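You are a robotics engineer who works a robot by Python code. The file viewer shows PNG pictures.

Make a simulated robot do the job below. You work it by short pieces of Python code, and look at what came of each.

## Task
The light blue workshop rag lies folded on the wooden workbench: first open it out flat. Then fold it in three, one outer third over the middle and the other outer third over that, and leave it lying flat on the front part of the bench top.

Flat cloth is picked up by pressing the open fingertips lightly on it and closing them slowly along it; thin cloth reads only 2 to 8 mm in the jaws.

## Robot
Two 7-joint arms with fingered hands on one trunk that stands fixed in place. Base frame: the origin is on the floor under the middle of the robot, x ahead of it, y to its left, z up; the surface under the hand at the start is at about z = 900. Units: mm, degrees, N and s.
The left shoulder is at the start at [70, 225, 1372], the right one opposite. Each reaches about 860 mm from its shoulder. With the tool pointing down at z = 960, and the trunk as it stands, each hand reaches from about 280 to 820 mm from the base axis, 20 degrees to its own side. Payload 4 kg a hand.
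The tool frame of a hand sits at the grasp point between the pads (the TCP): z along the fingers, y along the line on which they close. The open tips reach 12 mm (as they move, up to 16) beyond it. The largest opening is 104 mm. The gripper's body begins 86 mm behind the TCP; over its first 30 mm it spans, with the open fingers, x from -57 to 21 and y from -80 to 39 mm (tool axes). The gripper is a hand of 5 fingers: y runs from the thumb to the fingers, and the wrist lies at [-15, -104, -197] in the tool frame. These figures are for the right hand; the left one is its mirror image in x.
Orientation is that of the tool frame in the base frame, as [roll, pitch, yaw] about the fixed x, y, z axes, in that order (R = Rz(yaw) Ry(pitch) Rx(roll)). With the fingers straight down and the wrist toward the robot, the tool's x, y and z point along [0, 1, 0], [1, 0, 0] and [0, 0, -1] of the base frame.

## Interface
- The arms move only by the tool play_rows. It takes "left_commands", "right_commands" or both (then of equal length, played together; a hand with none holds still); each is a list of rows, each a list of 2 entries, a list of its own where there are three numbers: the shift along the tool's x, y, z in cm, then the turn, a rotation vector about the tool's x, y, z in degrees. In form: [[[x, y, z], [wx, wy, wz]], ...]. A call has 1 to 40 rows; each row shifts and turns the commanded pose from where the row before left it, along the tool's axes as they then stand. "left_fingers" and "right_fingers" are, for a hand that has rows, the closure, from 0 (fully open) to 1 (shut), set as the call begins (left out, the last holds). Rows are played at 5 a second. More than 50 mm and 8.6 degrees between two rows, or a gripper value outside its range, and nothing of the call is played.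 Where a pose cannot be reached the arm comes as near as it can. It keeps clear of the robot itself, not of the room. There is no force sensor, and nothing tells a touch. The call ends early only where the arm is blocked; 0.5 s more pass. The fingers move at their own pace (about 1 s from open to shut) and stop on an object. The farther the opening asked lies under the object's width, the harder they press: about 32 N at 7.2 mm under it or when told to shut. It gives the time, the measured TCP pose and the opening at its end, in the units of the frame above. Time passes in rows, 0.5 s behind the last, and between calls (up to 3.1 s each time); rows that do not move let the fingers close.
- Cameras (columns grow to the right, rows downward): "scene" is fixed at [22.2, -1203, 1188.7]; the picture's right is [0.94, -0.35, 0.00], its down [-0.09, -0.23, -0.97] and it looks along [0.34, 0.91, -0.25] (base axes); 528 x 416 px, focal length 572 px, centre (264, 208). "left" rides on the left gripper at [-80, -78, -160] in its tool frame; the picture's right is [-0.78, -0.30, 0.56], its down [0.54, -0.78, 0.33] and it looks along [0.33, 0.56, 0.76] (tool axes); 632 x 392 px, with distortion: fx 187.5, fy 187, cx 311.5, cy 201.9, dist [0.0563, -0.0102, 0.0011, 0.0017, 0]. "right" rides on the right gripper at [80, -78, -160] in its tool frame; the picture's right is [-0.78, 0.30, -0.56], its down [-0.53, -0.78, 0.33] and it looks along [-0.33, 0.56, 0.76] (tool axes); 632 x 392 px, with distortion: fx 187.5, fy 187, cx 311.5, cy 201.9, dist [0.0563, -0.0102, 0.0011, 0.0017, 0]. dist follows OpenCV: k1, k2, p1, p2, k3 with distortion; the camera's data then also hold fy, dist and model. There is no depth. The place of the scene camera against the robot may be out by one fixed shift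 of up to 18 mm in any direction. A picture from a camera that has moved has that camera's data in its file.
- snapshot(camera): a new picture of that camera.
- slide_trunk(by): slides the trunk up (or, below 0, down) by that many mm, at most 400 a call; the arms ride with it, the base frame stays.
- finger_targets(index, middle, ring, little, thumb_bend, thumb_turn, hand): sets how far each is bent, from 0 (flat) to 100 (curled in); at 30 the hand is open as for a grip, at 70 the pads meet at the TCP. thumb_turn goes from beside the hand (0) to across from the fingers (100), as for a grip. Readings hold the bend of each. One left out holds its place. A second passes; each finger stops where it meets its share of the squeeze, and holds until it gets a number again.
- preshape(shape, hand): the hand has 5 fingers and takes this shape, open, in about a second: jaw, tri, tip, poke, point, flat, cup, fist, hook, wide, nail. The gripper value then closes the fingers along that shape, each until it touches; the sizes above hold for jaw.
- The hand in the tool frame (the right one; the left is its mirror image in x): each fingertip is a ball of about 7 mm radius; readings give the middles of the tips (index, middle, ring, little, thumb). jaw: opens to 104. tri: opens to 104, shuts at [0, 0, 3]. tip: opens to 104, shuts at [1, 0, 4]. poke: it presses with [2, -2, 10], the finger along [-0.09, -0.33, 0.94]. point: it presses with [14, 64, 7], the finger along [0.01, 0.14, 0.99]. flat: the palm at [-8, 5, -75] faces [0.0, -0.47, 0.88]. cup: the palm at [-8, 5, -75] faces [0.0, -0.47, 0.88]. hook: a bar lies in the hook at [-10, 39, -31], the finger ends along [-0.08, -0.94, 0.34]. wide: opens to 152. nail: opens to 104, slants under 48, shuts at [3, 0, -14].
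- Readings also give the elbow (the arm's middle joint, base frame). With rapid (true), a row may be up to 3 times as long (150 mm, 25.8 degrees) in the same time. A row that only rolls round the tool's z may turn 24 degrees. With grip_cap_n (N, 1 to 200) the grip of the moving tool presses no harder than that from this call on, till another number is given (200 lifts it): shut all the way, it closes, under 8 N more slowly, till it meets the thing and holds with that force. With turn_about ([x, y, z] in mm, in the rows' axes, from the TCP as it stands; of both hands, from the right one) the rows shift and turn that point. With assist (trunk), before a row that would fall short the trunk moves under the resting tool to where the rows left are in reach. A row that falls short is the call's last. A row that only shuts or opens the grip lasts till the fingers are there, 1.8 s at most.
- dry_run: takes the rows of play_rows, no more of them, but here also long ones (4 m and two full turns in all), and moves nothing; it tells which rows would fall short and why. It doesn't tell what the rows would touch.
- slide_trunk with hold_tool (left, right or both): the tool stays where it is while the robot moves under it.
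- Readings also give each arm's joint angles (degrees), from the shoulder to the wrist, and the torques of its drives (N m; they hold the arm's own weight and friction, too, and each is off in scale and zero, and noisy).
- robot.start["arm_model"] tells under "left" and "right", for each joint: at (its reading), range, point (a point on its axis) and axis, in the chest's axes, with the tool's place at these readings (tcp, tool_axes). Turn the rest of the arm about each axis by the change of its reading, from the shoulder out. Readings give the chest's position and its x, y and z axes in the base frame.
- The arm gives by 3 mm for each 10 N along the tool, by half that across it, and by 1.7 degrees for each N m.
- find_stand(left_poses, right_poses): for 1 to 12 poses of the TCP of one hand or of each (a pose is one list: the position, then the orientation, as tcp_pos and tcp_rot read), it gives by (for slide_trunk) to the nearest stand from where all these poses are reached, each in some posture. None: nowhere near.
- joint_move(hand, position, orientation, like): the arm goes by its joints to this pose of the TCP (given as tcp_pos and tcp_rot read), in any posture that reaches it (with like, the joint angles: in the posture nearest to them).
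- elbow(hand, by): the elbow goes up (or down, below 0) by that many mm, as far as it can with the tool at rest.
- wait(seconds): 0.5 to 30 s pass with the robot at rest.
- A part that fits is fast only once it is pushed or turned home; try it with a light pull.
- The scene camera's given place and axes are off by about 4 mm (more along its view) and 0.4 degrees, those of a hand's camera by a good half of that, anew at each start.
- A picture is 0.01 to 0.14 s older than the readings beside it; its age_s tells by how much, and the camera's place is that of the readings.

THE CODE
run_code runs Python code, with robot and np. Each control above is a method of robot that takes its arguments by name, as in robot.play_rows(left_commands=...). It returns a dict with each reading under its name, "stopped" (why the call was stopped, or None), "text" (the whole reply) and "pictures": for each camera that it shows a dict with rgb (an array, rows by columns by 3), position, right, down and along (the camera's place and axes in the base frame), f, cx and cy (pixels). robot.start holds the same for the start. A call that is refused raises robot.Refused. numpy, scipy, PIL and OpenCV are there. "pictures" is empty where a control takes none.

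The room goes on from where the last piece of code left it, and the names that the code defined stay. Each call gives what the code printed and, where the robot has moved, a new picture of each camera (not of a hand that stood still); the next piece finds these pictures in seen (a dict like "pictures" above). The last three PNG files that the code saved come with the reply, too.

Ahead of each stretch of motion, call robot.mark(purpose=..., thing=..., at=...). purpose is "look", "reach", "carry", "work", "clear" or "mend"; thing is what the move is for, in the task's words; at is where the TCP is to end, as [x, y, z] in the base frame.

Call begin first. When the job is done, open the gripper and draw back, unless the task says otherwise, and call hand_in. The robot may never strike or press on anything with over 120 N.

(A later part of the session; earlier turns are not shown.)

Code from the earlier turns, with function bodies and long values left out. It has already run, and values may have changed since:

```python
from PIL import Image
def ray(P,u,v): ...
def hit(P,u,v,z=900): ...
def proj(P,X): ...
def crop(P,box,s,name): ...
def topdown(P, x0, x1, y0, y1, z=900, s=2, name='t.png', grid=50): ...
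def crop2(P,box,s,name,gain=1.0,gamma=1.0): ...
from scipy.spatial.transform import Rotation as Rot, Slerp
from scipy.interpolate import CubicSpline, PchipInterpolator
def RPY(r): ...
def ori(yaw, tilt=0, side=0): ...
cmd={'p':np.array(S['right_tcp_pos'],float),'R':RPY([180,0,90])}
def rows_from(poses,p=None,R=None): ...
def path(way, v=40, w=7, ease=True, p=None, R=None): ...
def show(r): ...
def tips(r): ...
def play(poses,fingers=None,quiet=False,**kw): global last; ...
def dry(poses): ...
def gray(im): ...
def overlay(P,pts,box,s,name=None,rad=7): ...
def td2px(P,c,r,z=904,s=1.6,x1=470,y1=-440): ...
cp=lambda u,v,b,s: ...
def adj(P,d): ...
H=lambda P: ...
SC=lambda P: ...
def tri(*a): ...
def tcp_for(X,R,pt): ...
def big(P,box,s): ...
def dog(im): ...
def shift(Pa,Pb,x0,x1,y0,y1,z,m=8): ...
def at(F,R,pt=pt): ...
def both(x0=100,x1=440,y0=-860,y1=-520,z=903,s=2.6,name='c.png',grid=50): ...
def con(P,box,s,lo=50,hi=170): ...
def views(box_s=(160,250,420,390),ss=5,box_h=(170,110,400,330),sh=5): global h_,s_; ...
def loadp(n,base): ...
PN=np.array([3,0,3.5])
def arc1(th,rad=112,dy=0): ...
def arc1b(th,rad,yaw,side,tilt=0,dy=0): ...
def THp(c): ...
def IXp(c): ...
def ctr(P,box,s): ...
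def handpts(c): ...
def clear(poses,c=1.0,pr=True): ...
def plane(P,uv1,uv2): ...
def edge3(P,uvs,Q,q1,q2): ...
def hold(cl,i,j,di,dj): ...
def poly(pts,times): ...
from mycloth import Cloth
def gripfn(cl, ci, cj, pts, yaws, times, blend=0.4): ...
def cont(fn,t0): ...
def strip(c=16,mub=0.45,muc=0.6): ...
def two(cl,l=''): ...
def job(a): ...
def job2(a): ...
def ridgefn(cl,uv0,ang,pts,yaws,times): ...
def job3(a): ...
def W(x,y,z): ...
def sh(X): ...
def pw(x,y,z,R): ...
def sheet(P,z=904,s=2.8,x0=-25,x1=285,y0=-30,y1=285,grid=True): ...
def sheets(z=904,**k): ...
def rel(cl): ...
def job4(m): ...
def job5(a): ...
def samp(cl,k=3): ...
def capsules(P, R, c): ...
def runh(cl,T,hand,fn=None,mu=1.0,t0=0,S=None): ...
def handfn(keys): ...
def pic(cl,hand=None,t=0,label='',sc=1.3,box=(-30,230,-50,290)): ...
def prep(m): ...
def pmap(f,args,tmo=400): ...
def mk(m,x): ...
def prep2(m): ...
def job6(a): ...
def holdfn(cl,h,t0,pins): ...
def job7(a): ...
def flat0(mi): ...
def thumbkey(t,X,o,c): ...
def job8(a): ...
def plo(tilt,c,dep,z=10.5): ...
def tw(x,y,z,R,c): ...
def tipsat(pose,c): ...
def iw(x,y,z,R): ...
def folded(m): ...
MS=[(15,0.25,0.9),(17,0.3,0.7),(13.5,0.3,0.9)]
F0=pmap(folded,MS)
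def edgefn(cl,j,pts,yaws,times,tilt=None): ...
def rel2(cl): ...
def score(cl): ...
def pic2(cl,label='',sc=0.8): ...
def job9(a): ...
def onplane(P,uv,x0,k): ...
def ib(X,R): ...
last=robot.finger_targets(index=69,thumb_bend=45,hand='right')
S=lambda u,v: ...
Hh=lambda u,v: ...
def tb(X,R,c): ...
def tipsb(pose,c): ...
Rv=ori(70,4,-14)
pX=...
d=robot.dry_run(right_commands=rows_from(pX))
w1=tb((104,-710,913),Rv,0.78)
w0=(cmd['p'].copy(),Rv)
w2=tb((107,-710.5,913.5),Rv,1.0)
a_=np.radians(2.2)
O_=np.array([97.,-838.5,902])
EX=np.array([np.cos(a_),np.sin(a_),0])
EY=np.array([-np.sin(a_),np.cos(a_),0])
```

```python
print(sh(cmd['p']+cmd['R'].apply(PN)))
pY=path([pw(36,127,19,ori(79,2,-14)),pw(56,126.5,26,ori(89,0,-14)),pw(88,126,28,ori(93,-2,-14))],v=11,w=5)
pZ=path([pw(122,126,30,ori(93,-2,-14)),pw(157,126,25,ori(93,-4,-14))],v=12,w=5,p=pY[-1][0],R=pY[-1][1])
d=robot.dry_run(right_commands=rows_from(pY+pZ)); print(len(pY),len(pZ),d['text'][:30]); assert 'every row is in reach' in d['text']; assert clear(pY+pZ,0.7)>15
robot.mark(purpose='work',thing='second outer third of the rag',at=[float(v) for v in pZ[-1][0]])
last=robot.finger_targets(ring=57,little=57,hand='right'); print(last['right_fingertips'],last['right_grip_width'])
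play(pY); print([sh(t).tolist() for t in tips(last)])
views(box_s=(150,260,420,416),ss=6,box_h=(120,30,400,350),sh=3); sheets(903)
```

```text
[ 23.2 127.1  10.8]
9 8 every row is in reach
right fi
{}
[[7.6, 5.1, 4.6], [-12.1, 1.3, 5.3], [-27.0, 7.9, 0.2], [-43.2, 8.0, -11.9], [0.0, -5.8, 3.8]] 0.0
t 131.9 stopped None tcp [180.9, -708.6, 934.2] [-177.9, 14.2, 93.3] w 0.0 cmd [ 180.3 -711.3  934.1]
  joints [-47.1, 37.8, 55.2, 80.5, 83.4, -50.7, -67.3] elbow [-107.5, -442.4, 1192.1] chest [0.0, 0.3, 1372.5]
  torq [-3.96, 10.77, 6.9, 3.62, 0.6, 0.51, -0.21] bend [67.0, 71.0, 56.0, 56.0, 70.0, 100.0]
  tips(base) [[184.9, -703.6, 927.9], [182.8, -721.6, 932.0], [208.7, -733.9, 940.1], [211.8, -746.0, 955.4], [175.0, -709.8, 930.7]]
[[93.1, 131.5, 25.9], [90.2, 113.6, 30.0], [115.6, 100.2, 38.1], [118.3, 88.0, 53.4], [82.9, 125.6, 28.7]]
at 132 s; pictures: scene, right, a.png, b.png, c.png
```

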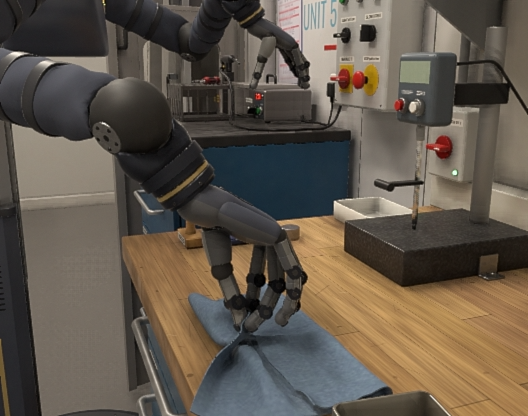

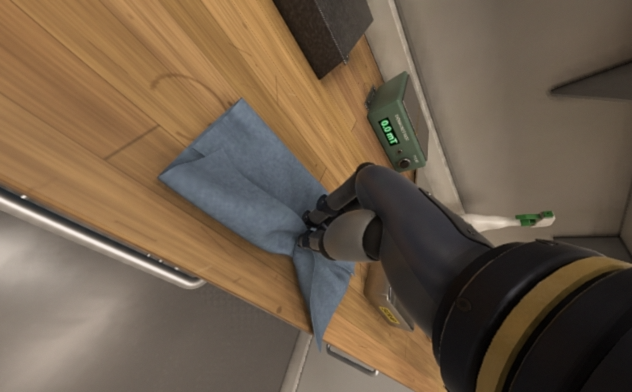

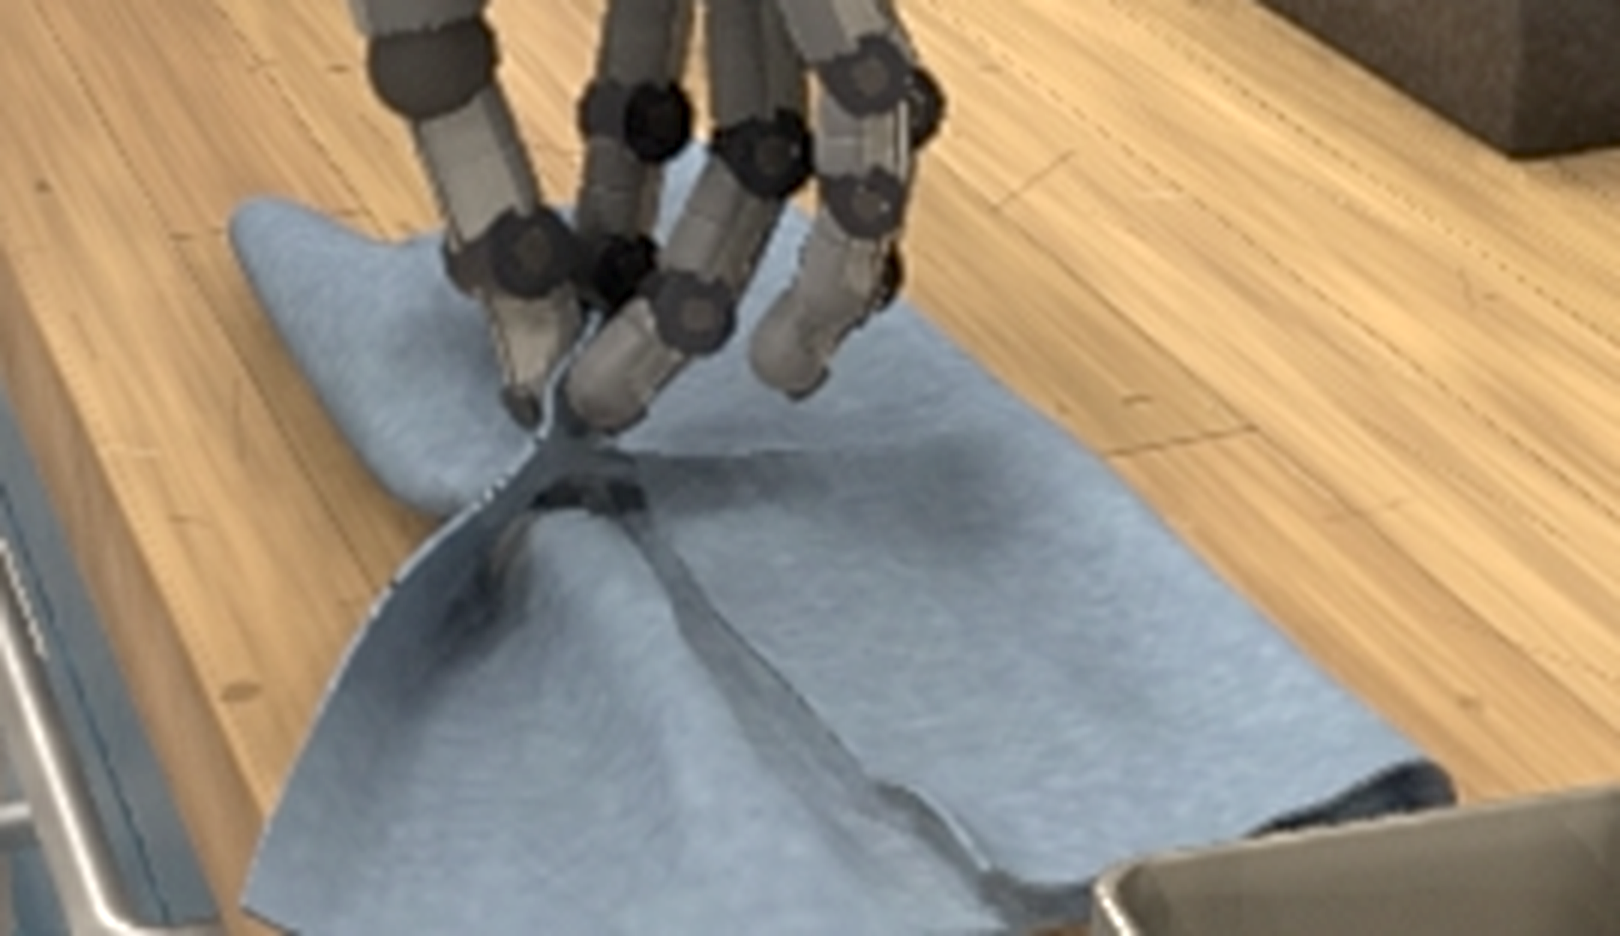

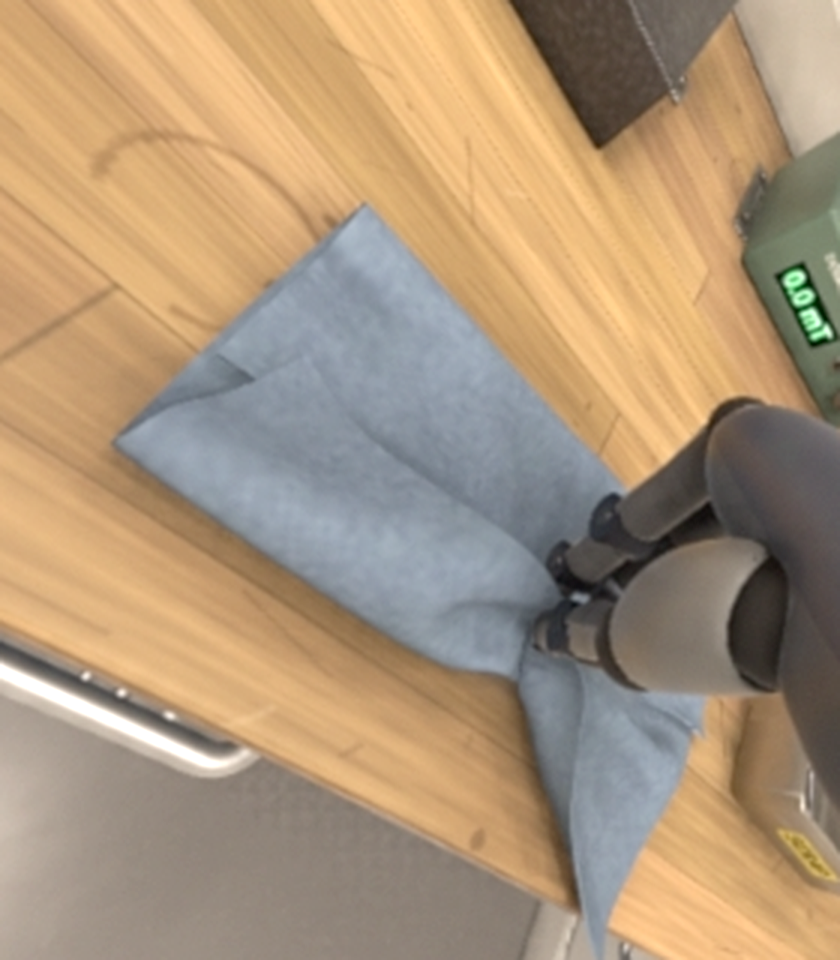

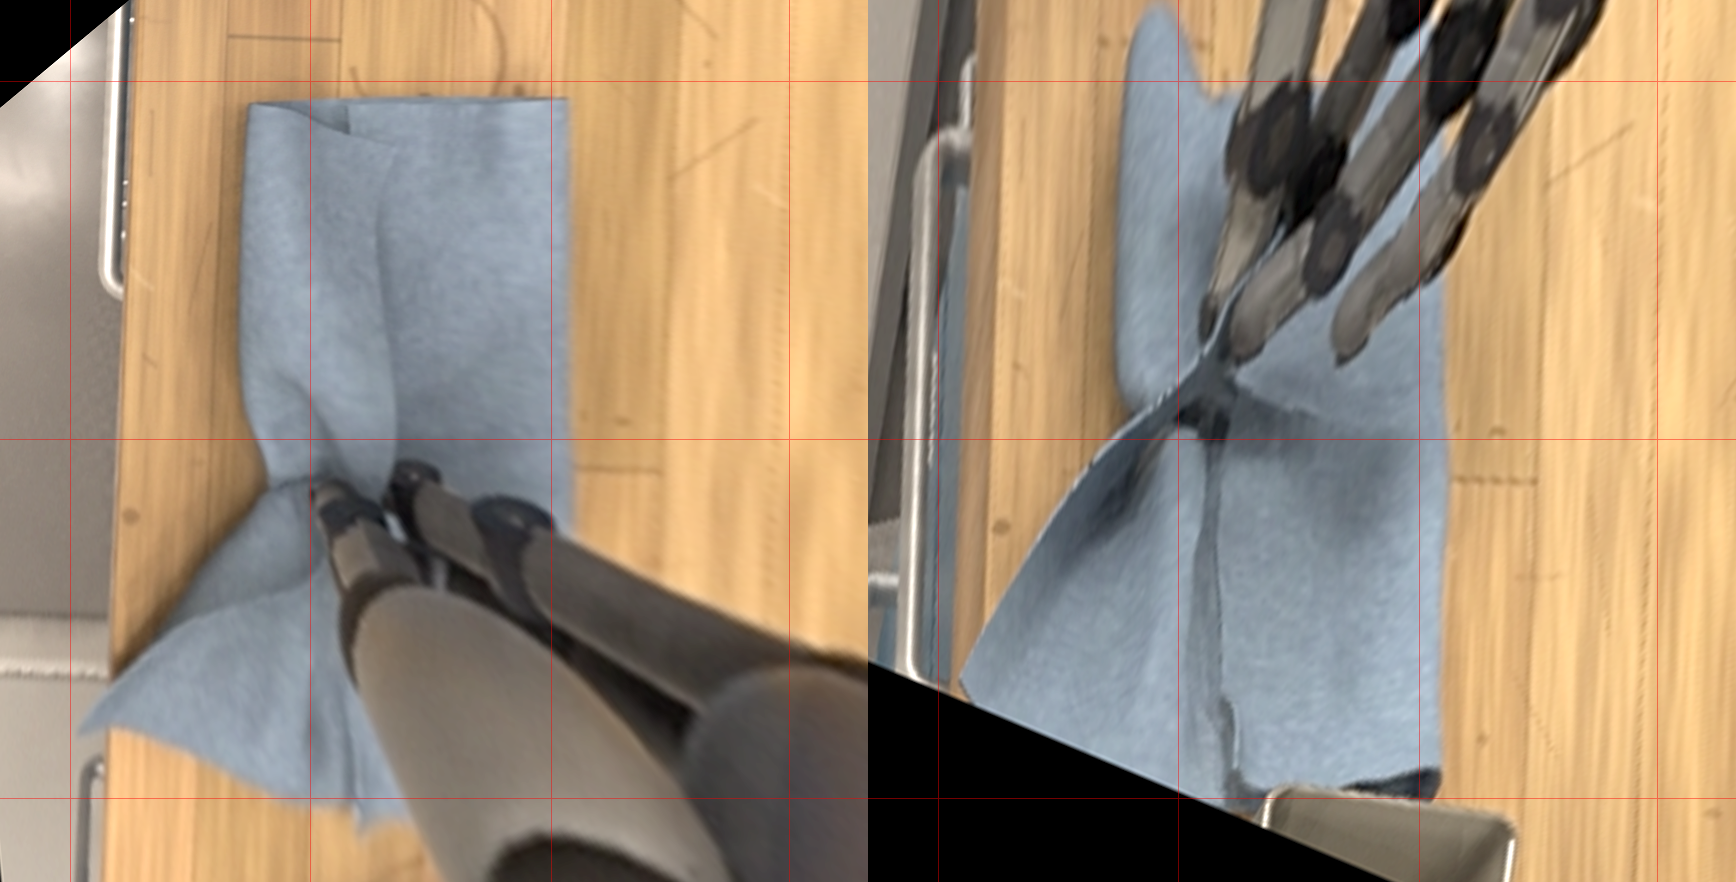

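```python
import inspect
views(box_s=(150,250,420,400),ss=5,box_h=(130,90,470,350),sh=4)
sheets(906)
show(last)
print(np.round([sh(t) for t in tips(last)],1))
```

```text
t 131.9 stopped None tcp [180.9, -708.6, 934.2] [-177.9, 14.2, 93.3] w 0.0 cmd [ 180.3 -711.3  934.1]
  joints [-47.1, 37.8, 55.2, 80.5, 83.4, -50.7, -67.3] elbow [-107.5, -442.4, 1192.1] chest [0.0, 0.3, 1372.5]
  torq [-3.96, 10.77, 6.9, 3.62, 0.6, 0.51, -0.21] bend [67.0, 71.0, 56.0, 56.0, 70.0, 100.0]
  tips(base) [[184.9, -703.6, 927.9], [182.8, -721.6, 932.0], [208.7, -733.9, 940.1], [211.8, -746.0, 955.4], [175.0, -709.8, 930.7]]
[[ 93.1 131.5  25.9]
 [ 90.2 113.6  30. ]
 [115.6 100.2  38.1]
 [118.3  88.   53.4]
 [ 82.9 125.6  28.7]]
at 132 s; pictures: a.png, b.png, c.png
```

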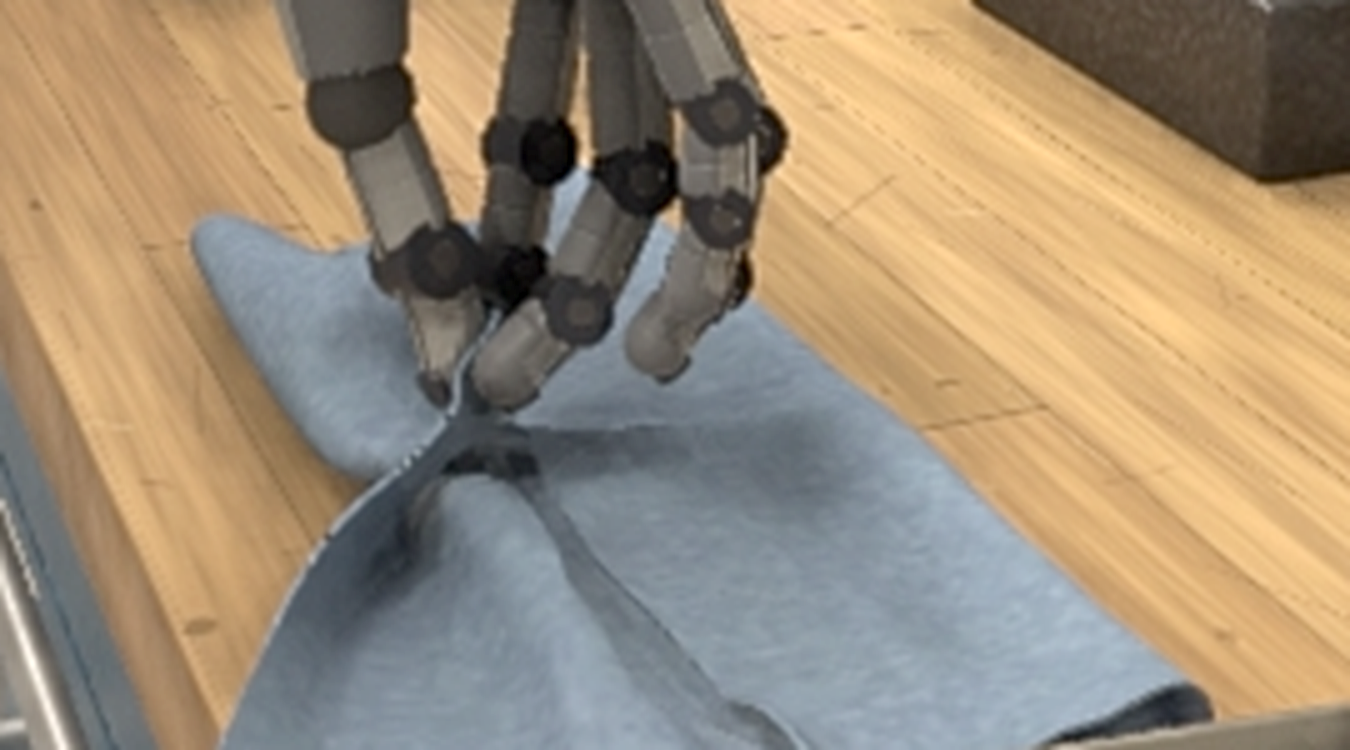

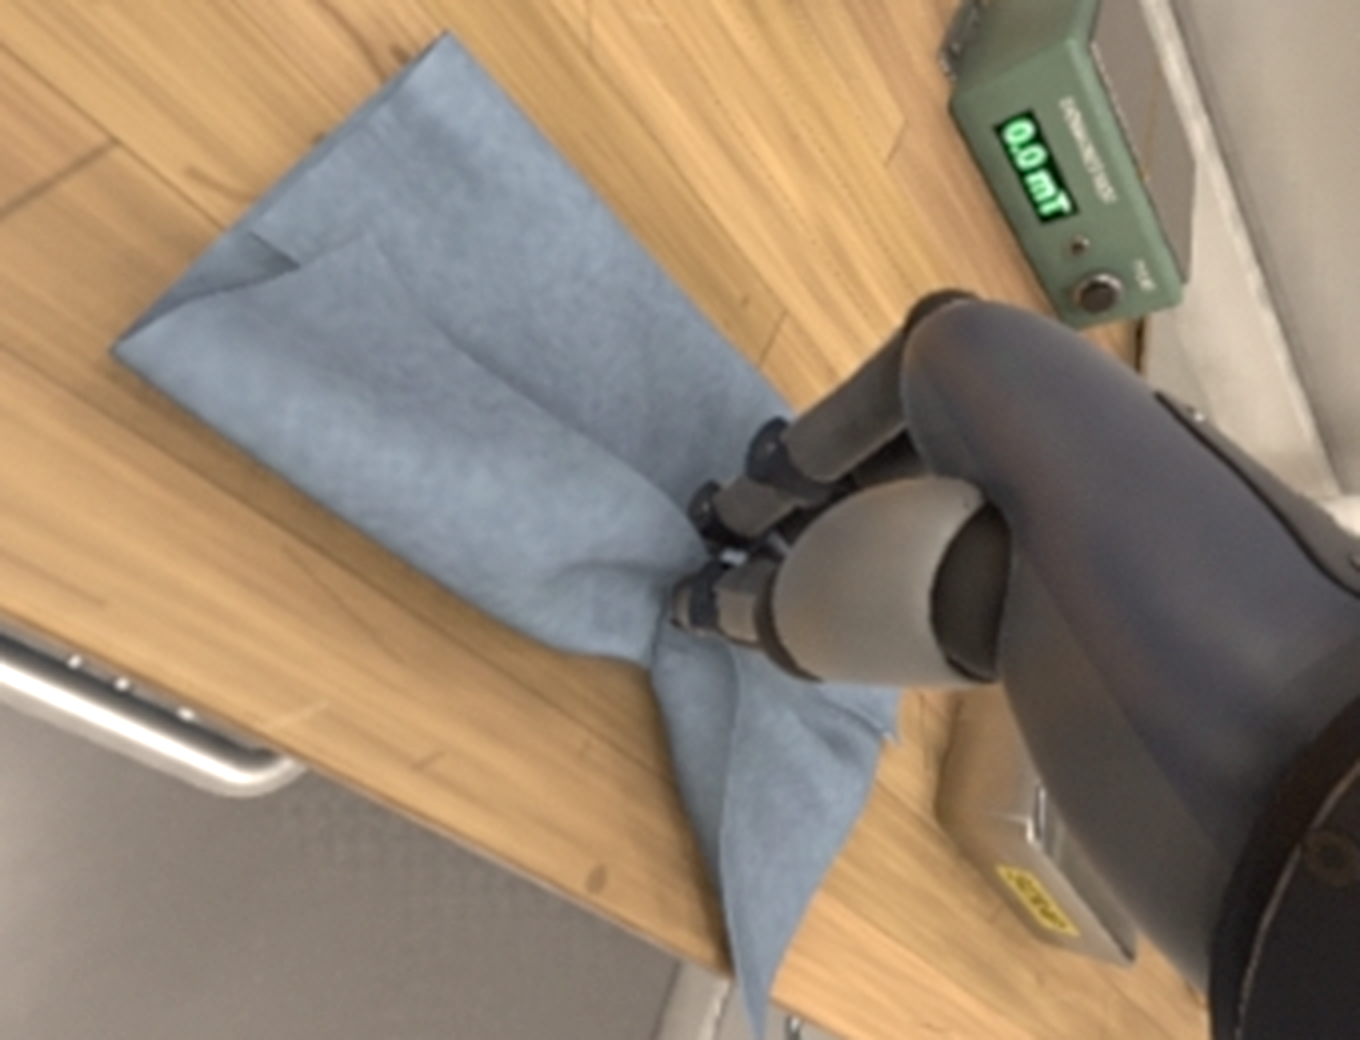

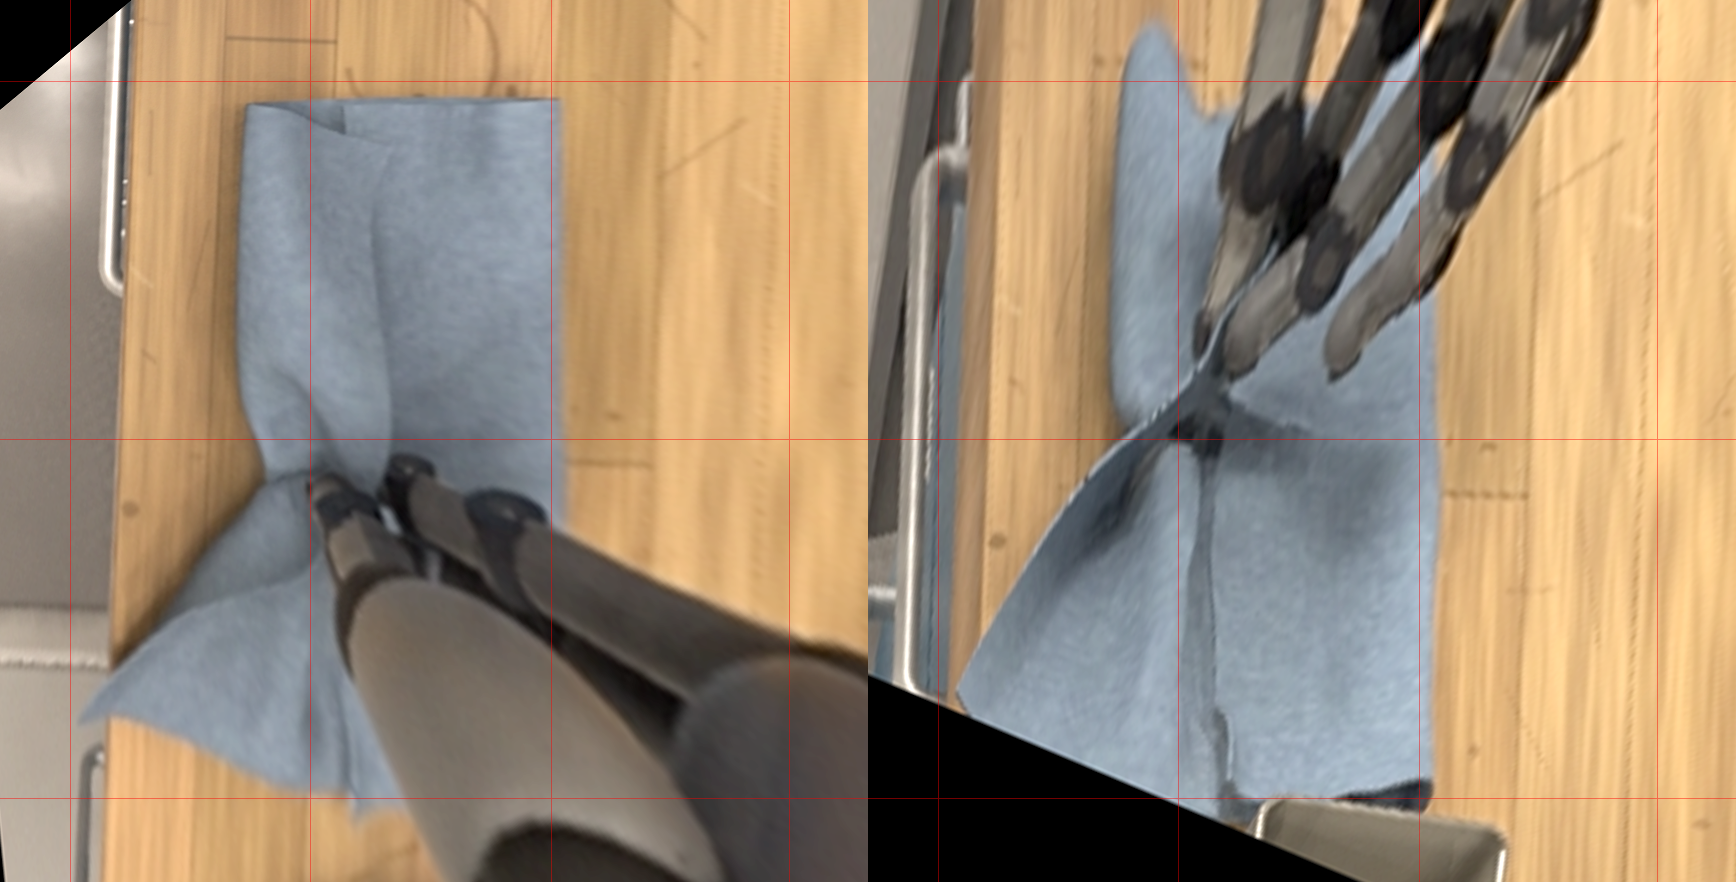

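```python
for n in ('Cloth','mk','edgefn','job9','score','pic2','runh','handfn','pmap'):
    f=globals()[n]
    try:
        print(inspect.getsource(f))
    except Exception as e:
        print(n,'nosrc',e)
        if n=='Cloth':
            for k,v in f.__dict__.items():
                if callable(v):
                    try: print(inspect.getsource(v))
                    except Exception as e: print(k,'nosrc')
print(MS, [np.shape(a) for a in F0])
import os; print(os.cpu_count())
```

```text
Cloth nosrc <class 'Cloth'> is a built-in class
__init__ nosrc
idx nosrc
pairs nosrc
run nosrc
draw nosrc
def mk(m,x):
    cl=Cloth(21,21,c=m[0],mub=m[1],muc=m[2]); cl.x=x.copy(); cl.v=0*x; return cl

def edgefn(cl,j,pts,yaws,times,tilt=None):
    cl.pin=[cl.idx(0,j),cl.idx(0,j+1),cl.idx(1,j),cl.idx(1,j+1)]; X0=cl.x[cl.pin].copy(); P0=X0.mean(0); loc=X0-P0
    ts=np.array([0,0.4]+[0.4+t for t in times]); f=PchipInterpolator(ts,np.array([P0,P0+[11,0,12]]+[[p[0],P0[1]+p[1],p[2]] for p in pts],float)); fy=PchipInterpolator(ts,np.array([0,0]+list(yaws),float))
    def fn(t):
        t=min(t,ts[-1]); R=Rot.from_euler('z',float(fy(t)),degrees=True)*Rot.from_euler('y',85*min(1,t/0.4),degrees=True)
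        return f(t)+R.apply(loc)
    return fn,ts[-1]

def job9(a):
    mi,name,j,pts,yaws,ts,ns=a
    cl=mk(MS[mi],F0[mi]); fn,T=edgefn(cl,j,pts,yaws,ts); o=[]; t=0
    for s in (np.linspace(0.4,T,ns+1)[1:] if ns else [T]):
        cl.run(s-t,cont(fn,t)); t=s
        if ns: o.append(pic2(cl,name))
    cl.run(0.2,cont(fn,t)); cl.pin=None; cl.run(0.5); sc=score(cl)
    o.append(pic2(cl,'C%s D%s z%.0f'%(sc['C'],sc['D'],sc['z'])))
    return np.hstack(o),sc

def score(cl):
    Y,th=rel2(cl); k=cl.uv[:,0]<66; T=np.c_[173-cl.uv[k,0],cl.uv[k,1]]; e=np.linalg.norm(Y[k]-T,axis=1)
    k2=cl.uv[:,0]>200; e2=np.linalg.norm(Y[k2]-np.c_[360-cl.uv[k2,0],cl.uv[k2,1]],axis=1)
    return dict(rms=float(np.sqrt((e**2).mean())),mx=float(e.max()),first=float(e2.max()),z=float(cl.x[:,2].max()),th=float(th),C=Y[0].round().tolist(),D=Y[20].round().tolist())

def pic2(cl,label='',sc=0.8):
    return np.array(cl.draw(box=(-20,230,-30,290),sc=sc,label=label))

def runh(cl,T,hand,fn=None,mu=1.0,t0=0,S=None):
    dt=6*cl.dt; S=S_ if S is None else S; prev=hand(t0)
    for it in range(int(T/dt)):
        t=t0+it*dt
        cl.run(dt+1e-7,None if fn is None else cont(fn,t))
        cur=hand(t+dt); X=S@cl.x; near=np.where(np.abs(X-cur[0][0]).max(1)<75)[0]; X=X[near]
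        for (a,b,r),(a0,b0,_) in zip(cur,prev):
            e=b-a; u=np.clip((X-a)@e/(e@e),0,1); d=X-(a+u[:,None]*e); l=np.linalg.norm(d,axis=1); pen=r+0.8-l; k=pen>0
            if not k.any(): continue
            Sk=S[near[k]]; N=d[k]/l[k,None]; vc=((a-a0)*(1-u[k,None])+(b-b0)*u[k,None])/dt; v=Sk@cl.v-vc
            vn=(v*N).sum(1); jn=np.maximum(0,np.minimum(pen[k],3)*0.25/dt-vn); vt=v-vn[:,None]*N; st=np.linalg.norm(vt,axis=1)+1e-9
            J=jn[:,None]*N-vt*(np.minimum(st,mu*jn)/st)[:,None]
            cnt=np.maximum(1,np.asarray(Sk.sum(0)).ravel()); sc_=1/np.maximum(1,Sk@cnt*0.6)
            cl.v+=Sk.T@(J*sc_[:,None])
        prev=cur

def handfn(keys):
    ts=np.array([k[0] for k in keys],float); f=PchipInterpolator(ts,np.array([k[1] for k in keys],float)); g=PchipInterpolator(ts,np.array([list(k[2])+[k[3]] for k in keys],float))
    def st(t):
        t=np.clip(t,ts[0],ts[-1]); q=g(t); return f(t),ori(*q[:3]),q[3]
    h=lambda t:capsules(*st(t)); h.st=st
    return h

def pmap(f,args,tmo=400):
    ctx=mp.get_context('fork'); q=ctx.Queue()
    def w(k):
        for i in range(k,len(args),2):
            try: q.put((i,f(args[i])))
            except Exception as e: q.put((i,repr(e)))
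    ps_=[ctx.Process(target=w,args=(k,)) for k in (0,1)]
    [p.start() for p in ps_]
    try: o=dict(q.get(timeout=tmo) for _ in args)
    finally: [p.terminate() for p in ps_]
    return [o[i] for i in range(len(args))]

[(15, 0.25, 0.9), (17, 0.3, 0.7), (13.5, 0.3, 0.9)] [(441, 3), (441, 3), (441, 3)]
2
at 132 s; pictures: none, as the robot has not moved
```

```python
def build(a):
    mi,yw=a
    cl=mk(MS[mi],F0[mi]); j=10
    fn,T=edgefn(cl,j,[(45,-5,28),(88,-7,25)],[yw,yw],[0.5,1.0])
    pins=list(cl.pin); c=cl.idx(0,0); C0=cl.x[c].copy()
    cl.pin=pins+[c]
    def f2(t):
        s=np.clip(t/T,0,1)**2
        return np.vstack([fn(t),C0+(np.array([12,28,8])-C0)*s])
    cl.run(T+0.1,f2); o=[pic2(cl,'held')]
    cl.pin=pins; cl.run(0.6,cont(fn,T)); o.append(pic2(cl,'C%s'%cl.x[c].round()))
    return np.hstack(o),cl.x.copy()
res=pmap(build,[(0,0),(1,0),(2,0),(0,-20),(1,-20),(2,-20)])
for r in res:
    if isinstance(r,str): print(r)
im=np.vstack([np.hstack([r[0] for r in res[:3]]),np.hstack([r[0] for r in res[3:]])])
Image.fromarray(im).resize((im.shape[1]*3//2,im.shape[0]*3//2)).save('a.png'); print(im.shape)
```

```text
(512, 1200, 3)
at 132 s; pictures: a.png
```

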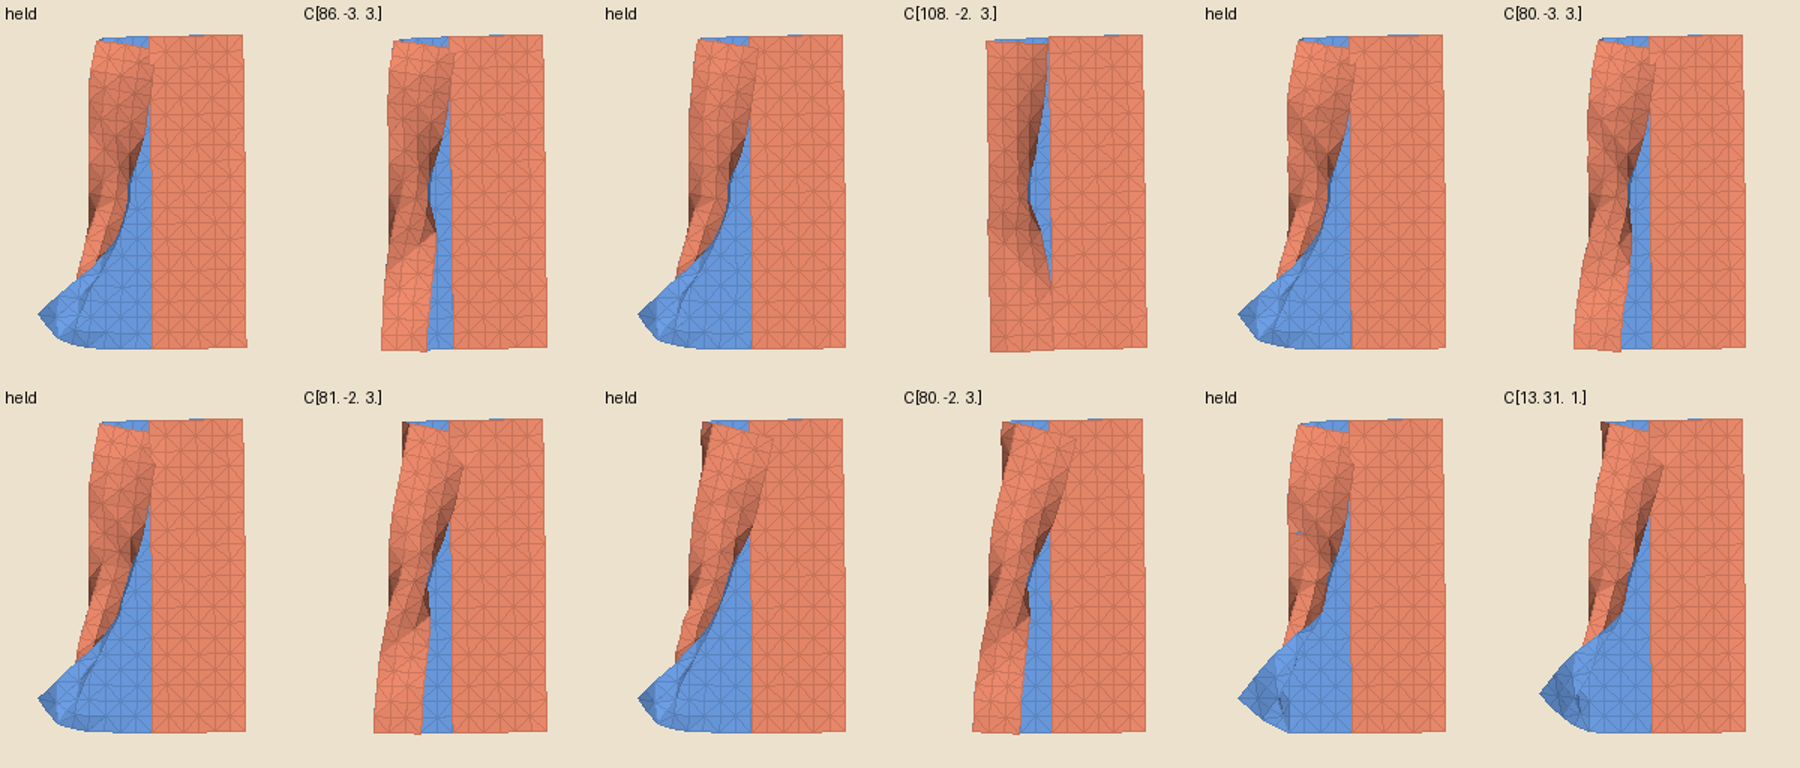

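```python
crop2(s_,(175,305,335,416),9,'a.png',1.3,0.8)
crop2(h_,(270,220,380,360),9,'b.png',1.35,0.8)
```

```text
at 132 s; pictures: a.png, b.png
```

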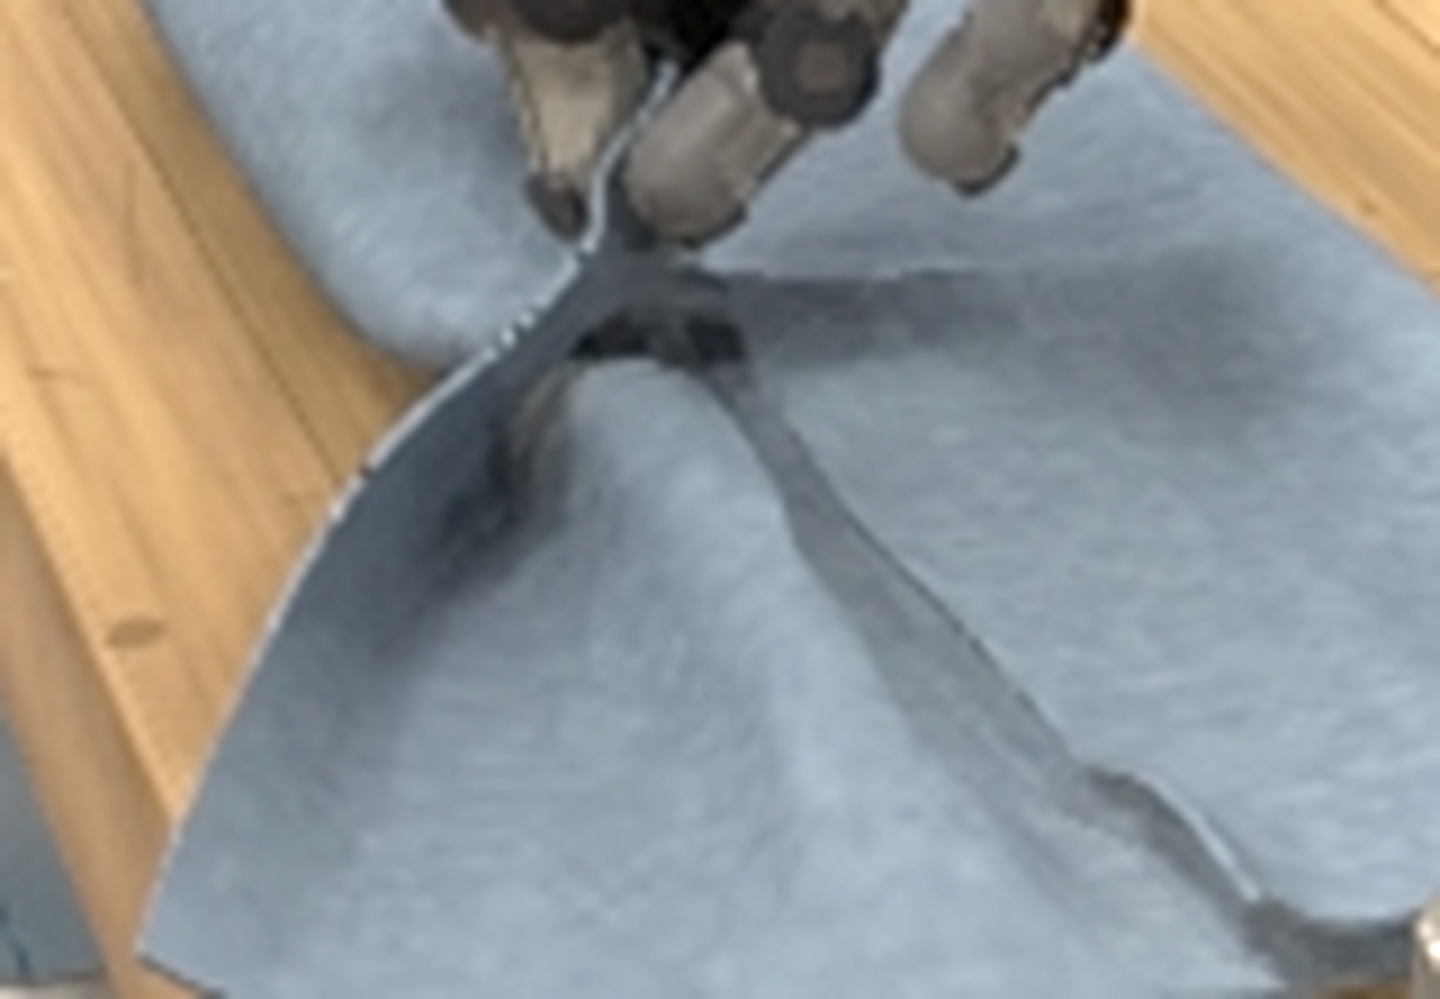

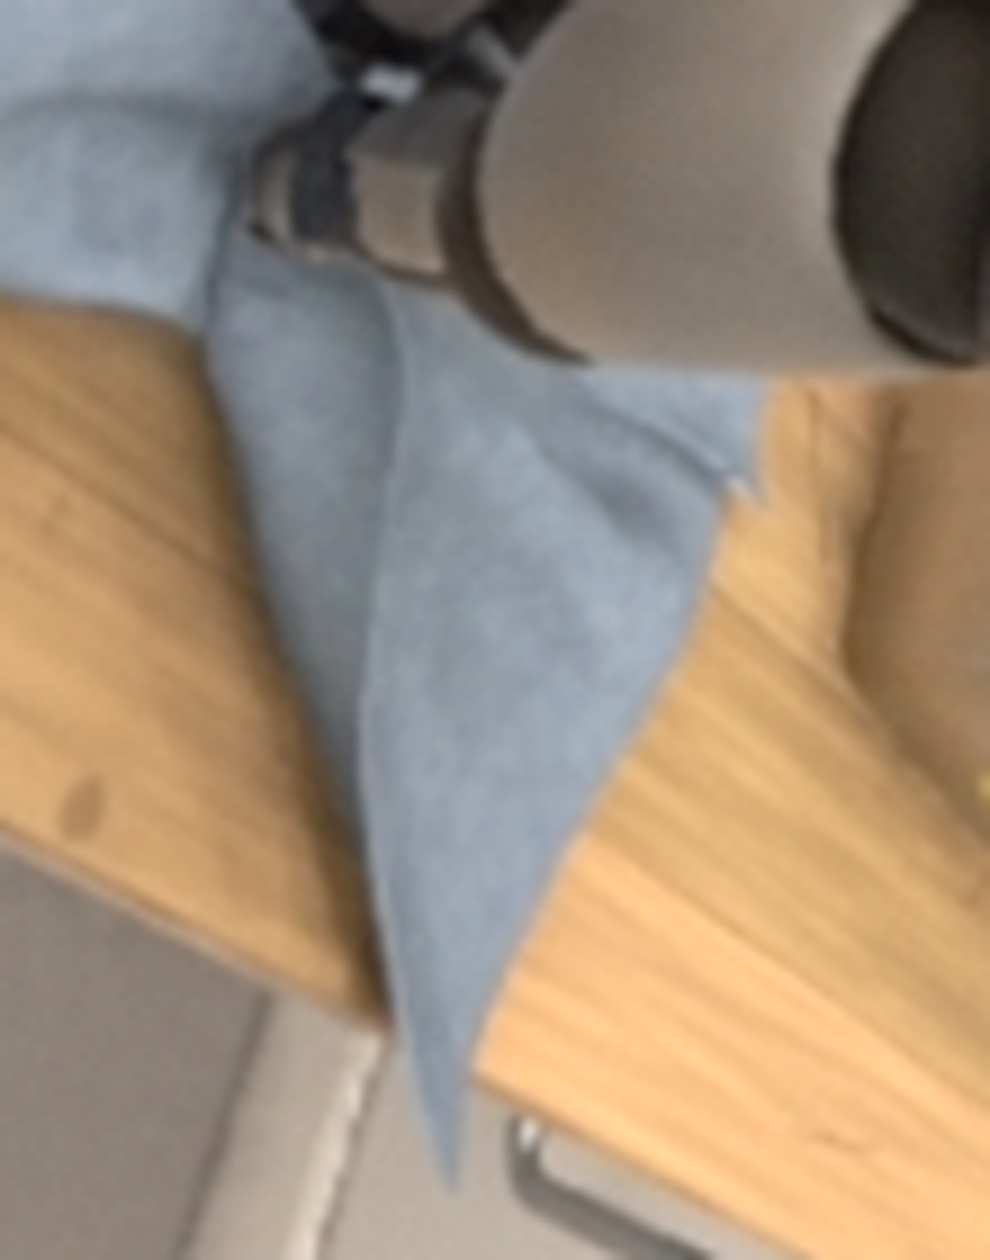

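```python
bs=(175,305); bh=(270,220)
X,e=tri((s_,cp(138,955,bs,9)),(h_,cp(452,1192,bh,9))); print('C',sh(X).round(1),e)
# edge curve matching
es=[cp(*q,bs,9) for q in [(138,955),(175,835),(230,715),(290,585),(340,505),(385,440),(460,375),(520,325),(585,255),(605,170),(665,70)]]
eh=[cp(*q,bh,9) for q in [(452,1192),(410,1060),(380,900),(362,760),(375,600),(395,450),(402,350),(380,290)]]
esd=np.vstack([np.linspace(es[i],es[i+1],12) for i in range(len(es)-1)])
for q in eh:
    b=min([tri((s_,u),(h_,q)) for u in esd],key=lambda r:r[1][0]+r[1][1]); print(sh(b[0]).round(),b[1])
for q in [(205,350),(260,560),(330,760),(490,1010),(570,860),(660,700),(725,500),(762,500)]:
    print(q,sh(hit(h_,*cp(*q,bh,9),z=905)).round())
for q in [(570,380),(690,375),(790,520),(900,730),(1050,900),(1090,775),(1260,905),(480,570)]:
    print(q,[sh(hit(s_,*cp(*q,bs,9),z=z)).round().tolist() for z in (904,912,918)])
```

```text
C [ 3.7 32.2  8.2] [0.9, 0.9]
[ 4. 32.  8.] [0.9, 0.9]
[13. 48.  9.] [0.1, 0.1]
[25. 65. 14.] [0.0, 0.0]
[37. 79. 18.] [0.0, 0.0]
[50. 90. 23.] [0.0, 0.0]
[64. 98. 26.] [0.1, 0.1]
[ 74. 105.  28.] [0.2, 0.2]
[ 78. 111.  29.] [0.0, 0.0]
(205, 350) [ 69. 111.   3.]
(260, 560) [52. 91.  3.]
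(330, 760) [37. 69.  3.]
(490, 1010) [21. 27.  3.]
(570, 860) [40. 18.  3.]
(660, 700) [65.  6.  3.]
(725, 500) [98.  0.  3.]
(762, 500) [102. -10.   3.]
(570, 380) [[81.0, 128.0, 2.0], [76.0, 114.0, 10.0], [72.0, 104.0, 16.0]]
(690, 375) [[94.0, 124.0, 2.0], [89.0, 110.0, 10.0], [84.0, 100.0, 16.0]]
(790, 520) [[92.0, 90.0, 2.0], [87.0, 77.0, 10.0], [82.0, 67.0, 16.0]]
(900, 730) [[86.0, 49.0, 2.0], [81.0, 37.0, 10.0], [77.0, 28.0, 16.0]]
(1050, 900) [[88.0, 17.0, 2.0], [82.0, 6.0, 10.0], [78.0, -2.0, 16.0]]
(1090, 775) [[100.0, 34.0, 2.0], [94.0, 23.0, 10.0], [90.0, 14.0, 16.0]]
(1260, 905) [[105.0, 9.0, 2.0], [99.0, -2.0, 10.0], [95.0, -10.0, 16.0]]
(480, 570) [[58.0, 93.0, 2.0], [54.0, 80.0, 10.0], [50.0, 70.0, 16.0]]
at 132 s; pictures: none, as the robot has not moved
```

```python
EC=np.array([[4,32,8],[13,48,9],[25,65,14],[37,79,18],[50,90,23],[64,98,26],[74,105,28],[80,113,31],[88,126,33]],float)
sC=np.r_[0,np.cumsum(np.linalg.norm(np.diff(EC,axis=0),axis=1))]
print(sC, F0[0][[0,20]], Cloth(21,21).uv[[0,1,21]])
def build2(a):
    mi,m=a
    cl=mk(m,F0[mi]); j=10
    fn,T=edgefn(cl,j,[(45,-4,27),(88,-4,27)],[-5,-5],[0.5,1.0])
    pins=list(cl.pin)
    ex={cl.idx(0,0):(4,32,7),cl.idx(0,3):(24,63,13),cl.idx(0,6):(52,91,23),cl.idx(3,0):(40,18,1.2),cl.idx(6,7):(82,92,15),cl.idx(3,7):(62,100,2),cl.idx(0,20):(113,236,5)}
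    ks=list(ex); X0=cl.x[ks].copy(); X1=np.array([ex[k] for k in ks],float)
    cl.pin=pins+ks
    def f2(t):
        s=np.clip((t-0.2)/(T-0.2),0,1); Y=X0+(X1-X0)*s; Y[-1,2]+=45*np.sin(np.pi*s); Y[4,2]=X0[4,2]+(X1[4,2]-X0[4,2])*s**0.5
        return np.vstack([fn(t),Y])
    cl.run(T+0.2,f2); o=[pic2(cl,'held')]
    cl.pin=pins; cl.run(0.6,cont(fn,T)); o.append(pic2(cl,'C%s'%cl.x[0].round()))
    return np.hstack(o),cl.x.copy()
M2=[(0,(15,0.25,0.9)),(1,(17,0.3,0.7)),(2,(13.5,0.3,0.9)),(0,(15,0.45,0.9)),(2,(12,0.4,0.9)),(1,(17,0.5,0.9))]
res=pmap(build2,M2)
for r in res:
    if isinstance(r,str): print(r)
im=np.vstack([np.hstack([r[0] for r in res[:3]]),np.hstack([r[0] for r in res[3:]])])
Image.fromarray(im).resize((im.shape[1]*3//2,im.shape[0]*3//2)).save('a.png'); print(im.shape)
```

```text
[  0.          18.38477631  39.78571087  58.65367313  76.40191248
  92.80313195 105.17244883 115.61275534 131.00755965] [[-1.22437636e-01 -6.04312515e-05  1.10000000e+00]
 [-1.22437636e-01  2.60000060e+02  1.10000000e+00]] [[ 0.  0.]
 [ 0. 13.]
 [13.  0.]]
(512, 1200, 3)
at 132 s; pictures: a.png
```

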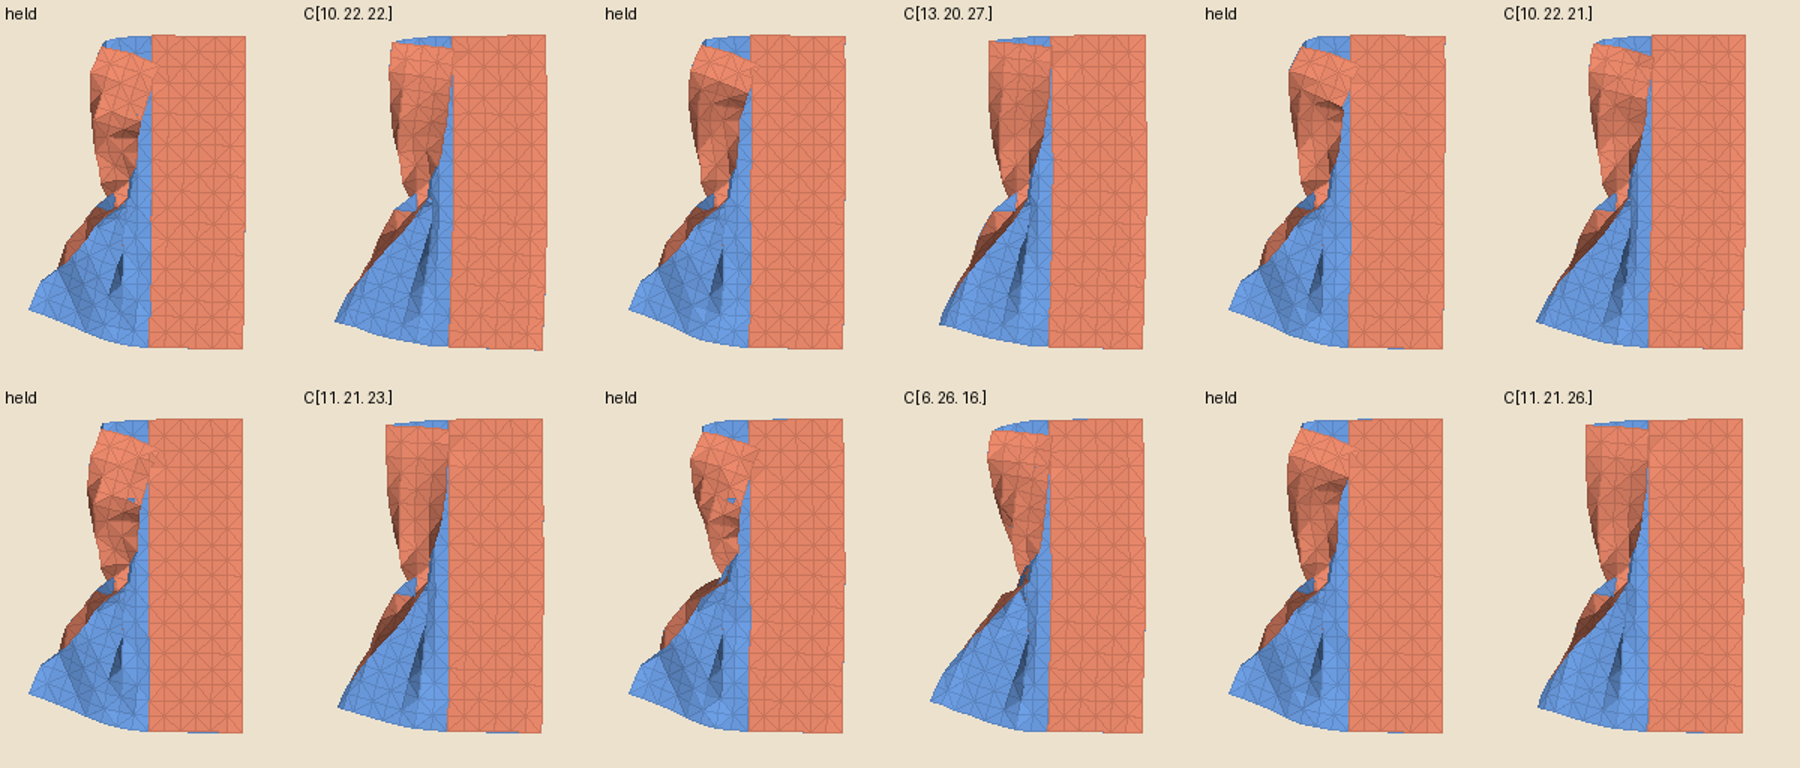

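```python
ST=[(m,r[1]) for (mi,m),r in zip(M2,res)]
def contfn(cl,keys):
    # keys: (t,x,dy,z,yaw,pitch) relative to present pinch; model pinch centre now at (88,132.5,27)
    cl.pin=[cl.idx(0,10),cl.idx(0,11),cl.idx(1,10),cl.idx(1,11)]
    X0=cl.x[cl.pin].copy(); P0=X0.mean(0); loc=X0-P0
    K=np.array([(0,P0[0],0,P0[2],0,0)]+list(keys),float); f=PchipInterpolator(K[:,0],K[:,1:])
    def fn(t):
        q=f(min(t,K[-1,0])); R=Rot.from_euler('z',q[3],degrees=True)*Rot.from_euler('y',q[4],degrees=True)
        return np.array([q[0],P0[1]+q[1],q[2]])+R.apply(loc)
    return fn,K[-1,0]
def job10(a):
    si,name,keys,rel=a
    m,x=ST[si]; cl=mk(m,x); fn,T=contfn(cl,keys); o=[]; t=0
    for k in keys:
        cl.run(k[0]-t,cont(fn,t)); t=k[0]; o.append(pic2(cl,name,0.6))
    cl.run(0.2,cont(fn,t)); xs=cl.x.copy()
    if rel:
        cl.pin=None; cl.run(0.5)
    sc=score(cl); o.append(pic2(cl,'C%s z%.0f'%(cl.x[0].round().astype(int),sc['z']),0.6))
    return np.hstack(o),sc,cl.x.copy(),xs
def grid(res,n,name='a.png',s=1.0):
    ims=[r[0] for r in res if not isinstance(r,str)]
    for r in res:
        if isinstance(r,str): print(r)
    w=max(i.shape[1] for i in ims); ims=[np.pad(i,((0,0),(0,w-i.shape[1]),(0,0)),constant_values=255) for i in ims]
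    im=np.vstack([np.hstack(ims[i:i+n]) for i in range(0,len(ims),n)])
    Image.fromarray(im).resize((int(im.shape[1]*s),int(im.shape[0]*s))).save(name)
STR={'A':[(0.4,122,0,30,0,0),(0.8,157,0,25,0,0)],
'B':[(0.5,105,-5,25,45,10),(1.0,135,-5,25,40,10),(1.4,160,0,22,5,10)],
'C':[(0.5,92,-35,22,25,0),(1.0,130,-15,25,25,0),(1.4,160,0,22,5,0)],
'D':[(0.5,50,-8,25,20,0),(1.0,105,-8,25,30,0),(1.5,160,0,22,5,0)],
'E':[(0.4,122,0,17,10,15),(0.8,160,0,15,5,15)]}
import time; t0=time.time()
res10=pmap(job10,[(si,k,v,1) for k,v in STR.items() for si in (0,4)])
grid(res10,2,s=1.5); print(time.time()-t0)
```

```text
75.95982432365417
at 132 s; pictures: a.png
```

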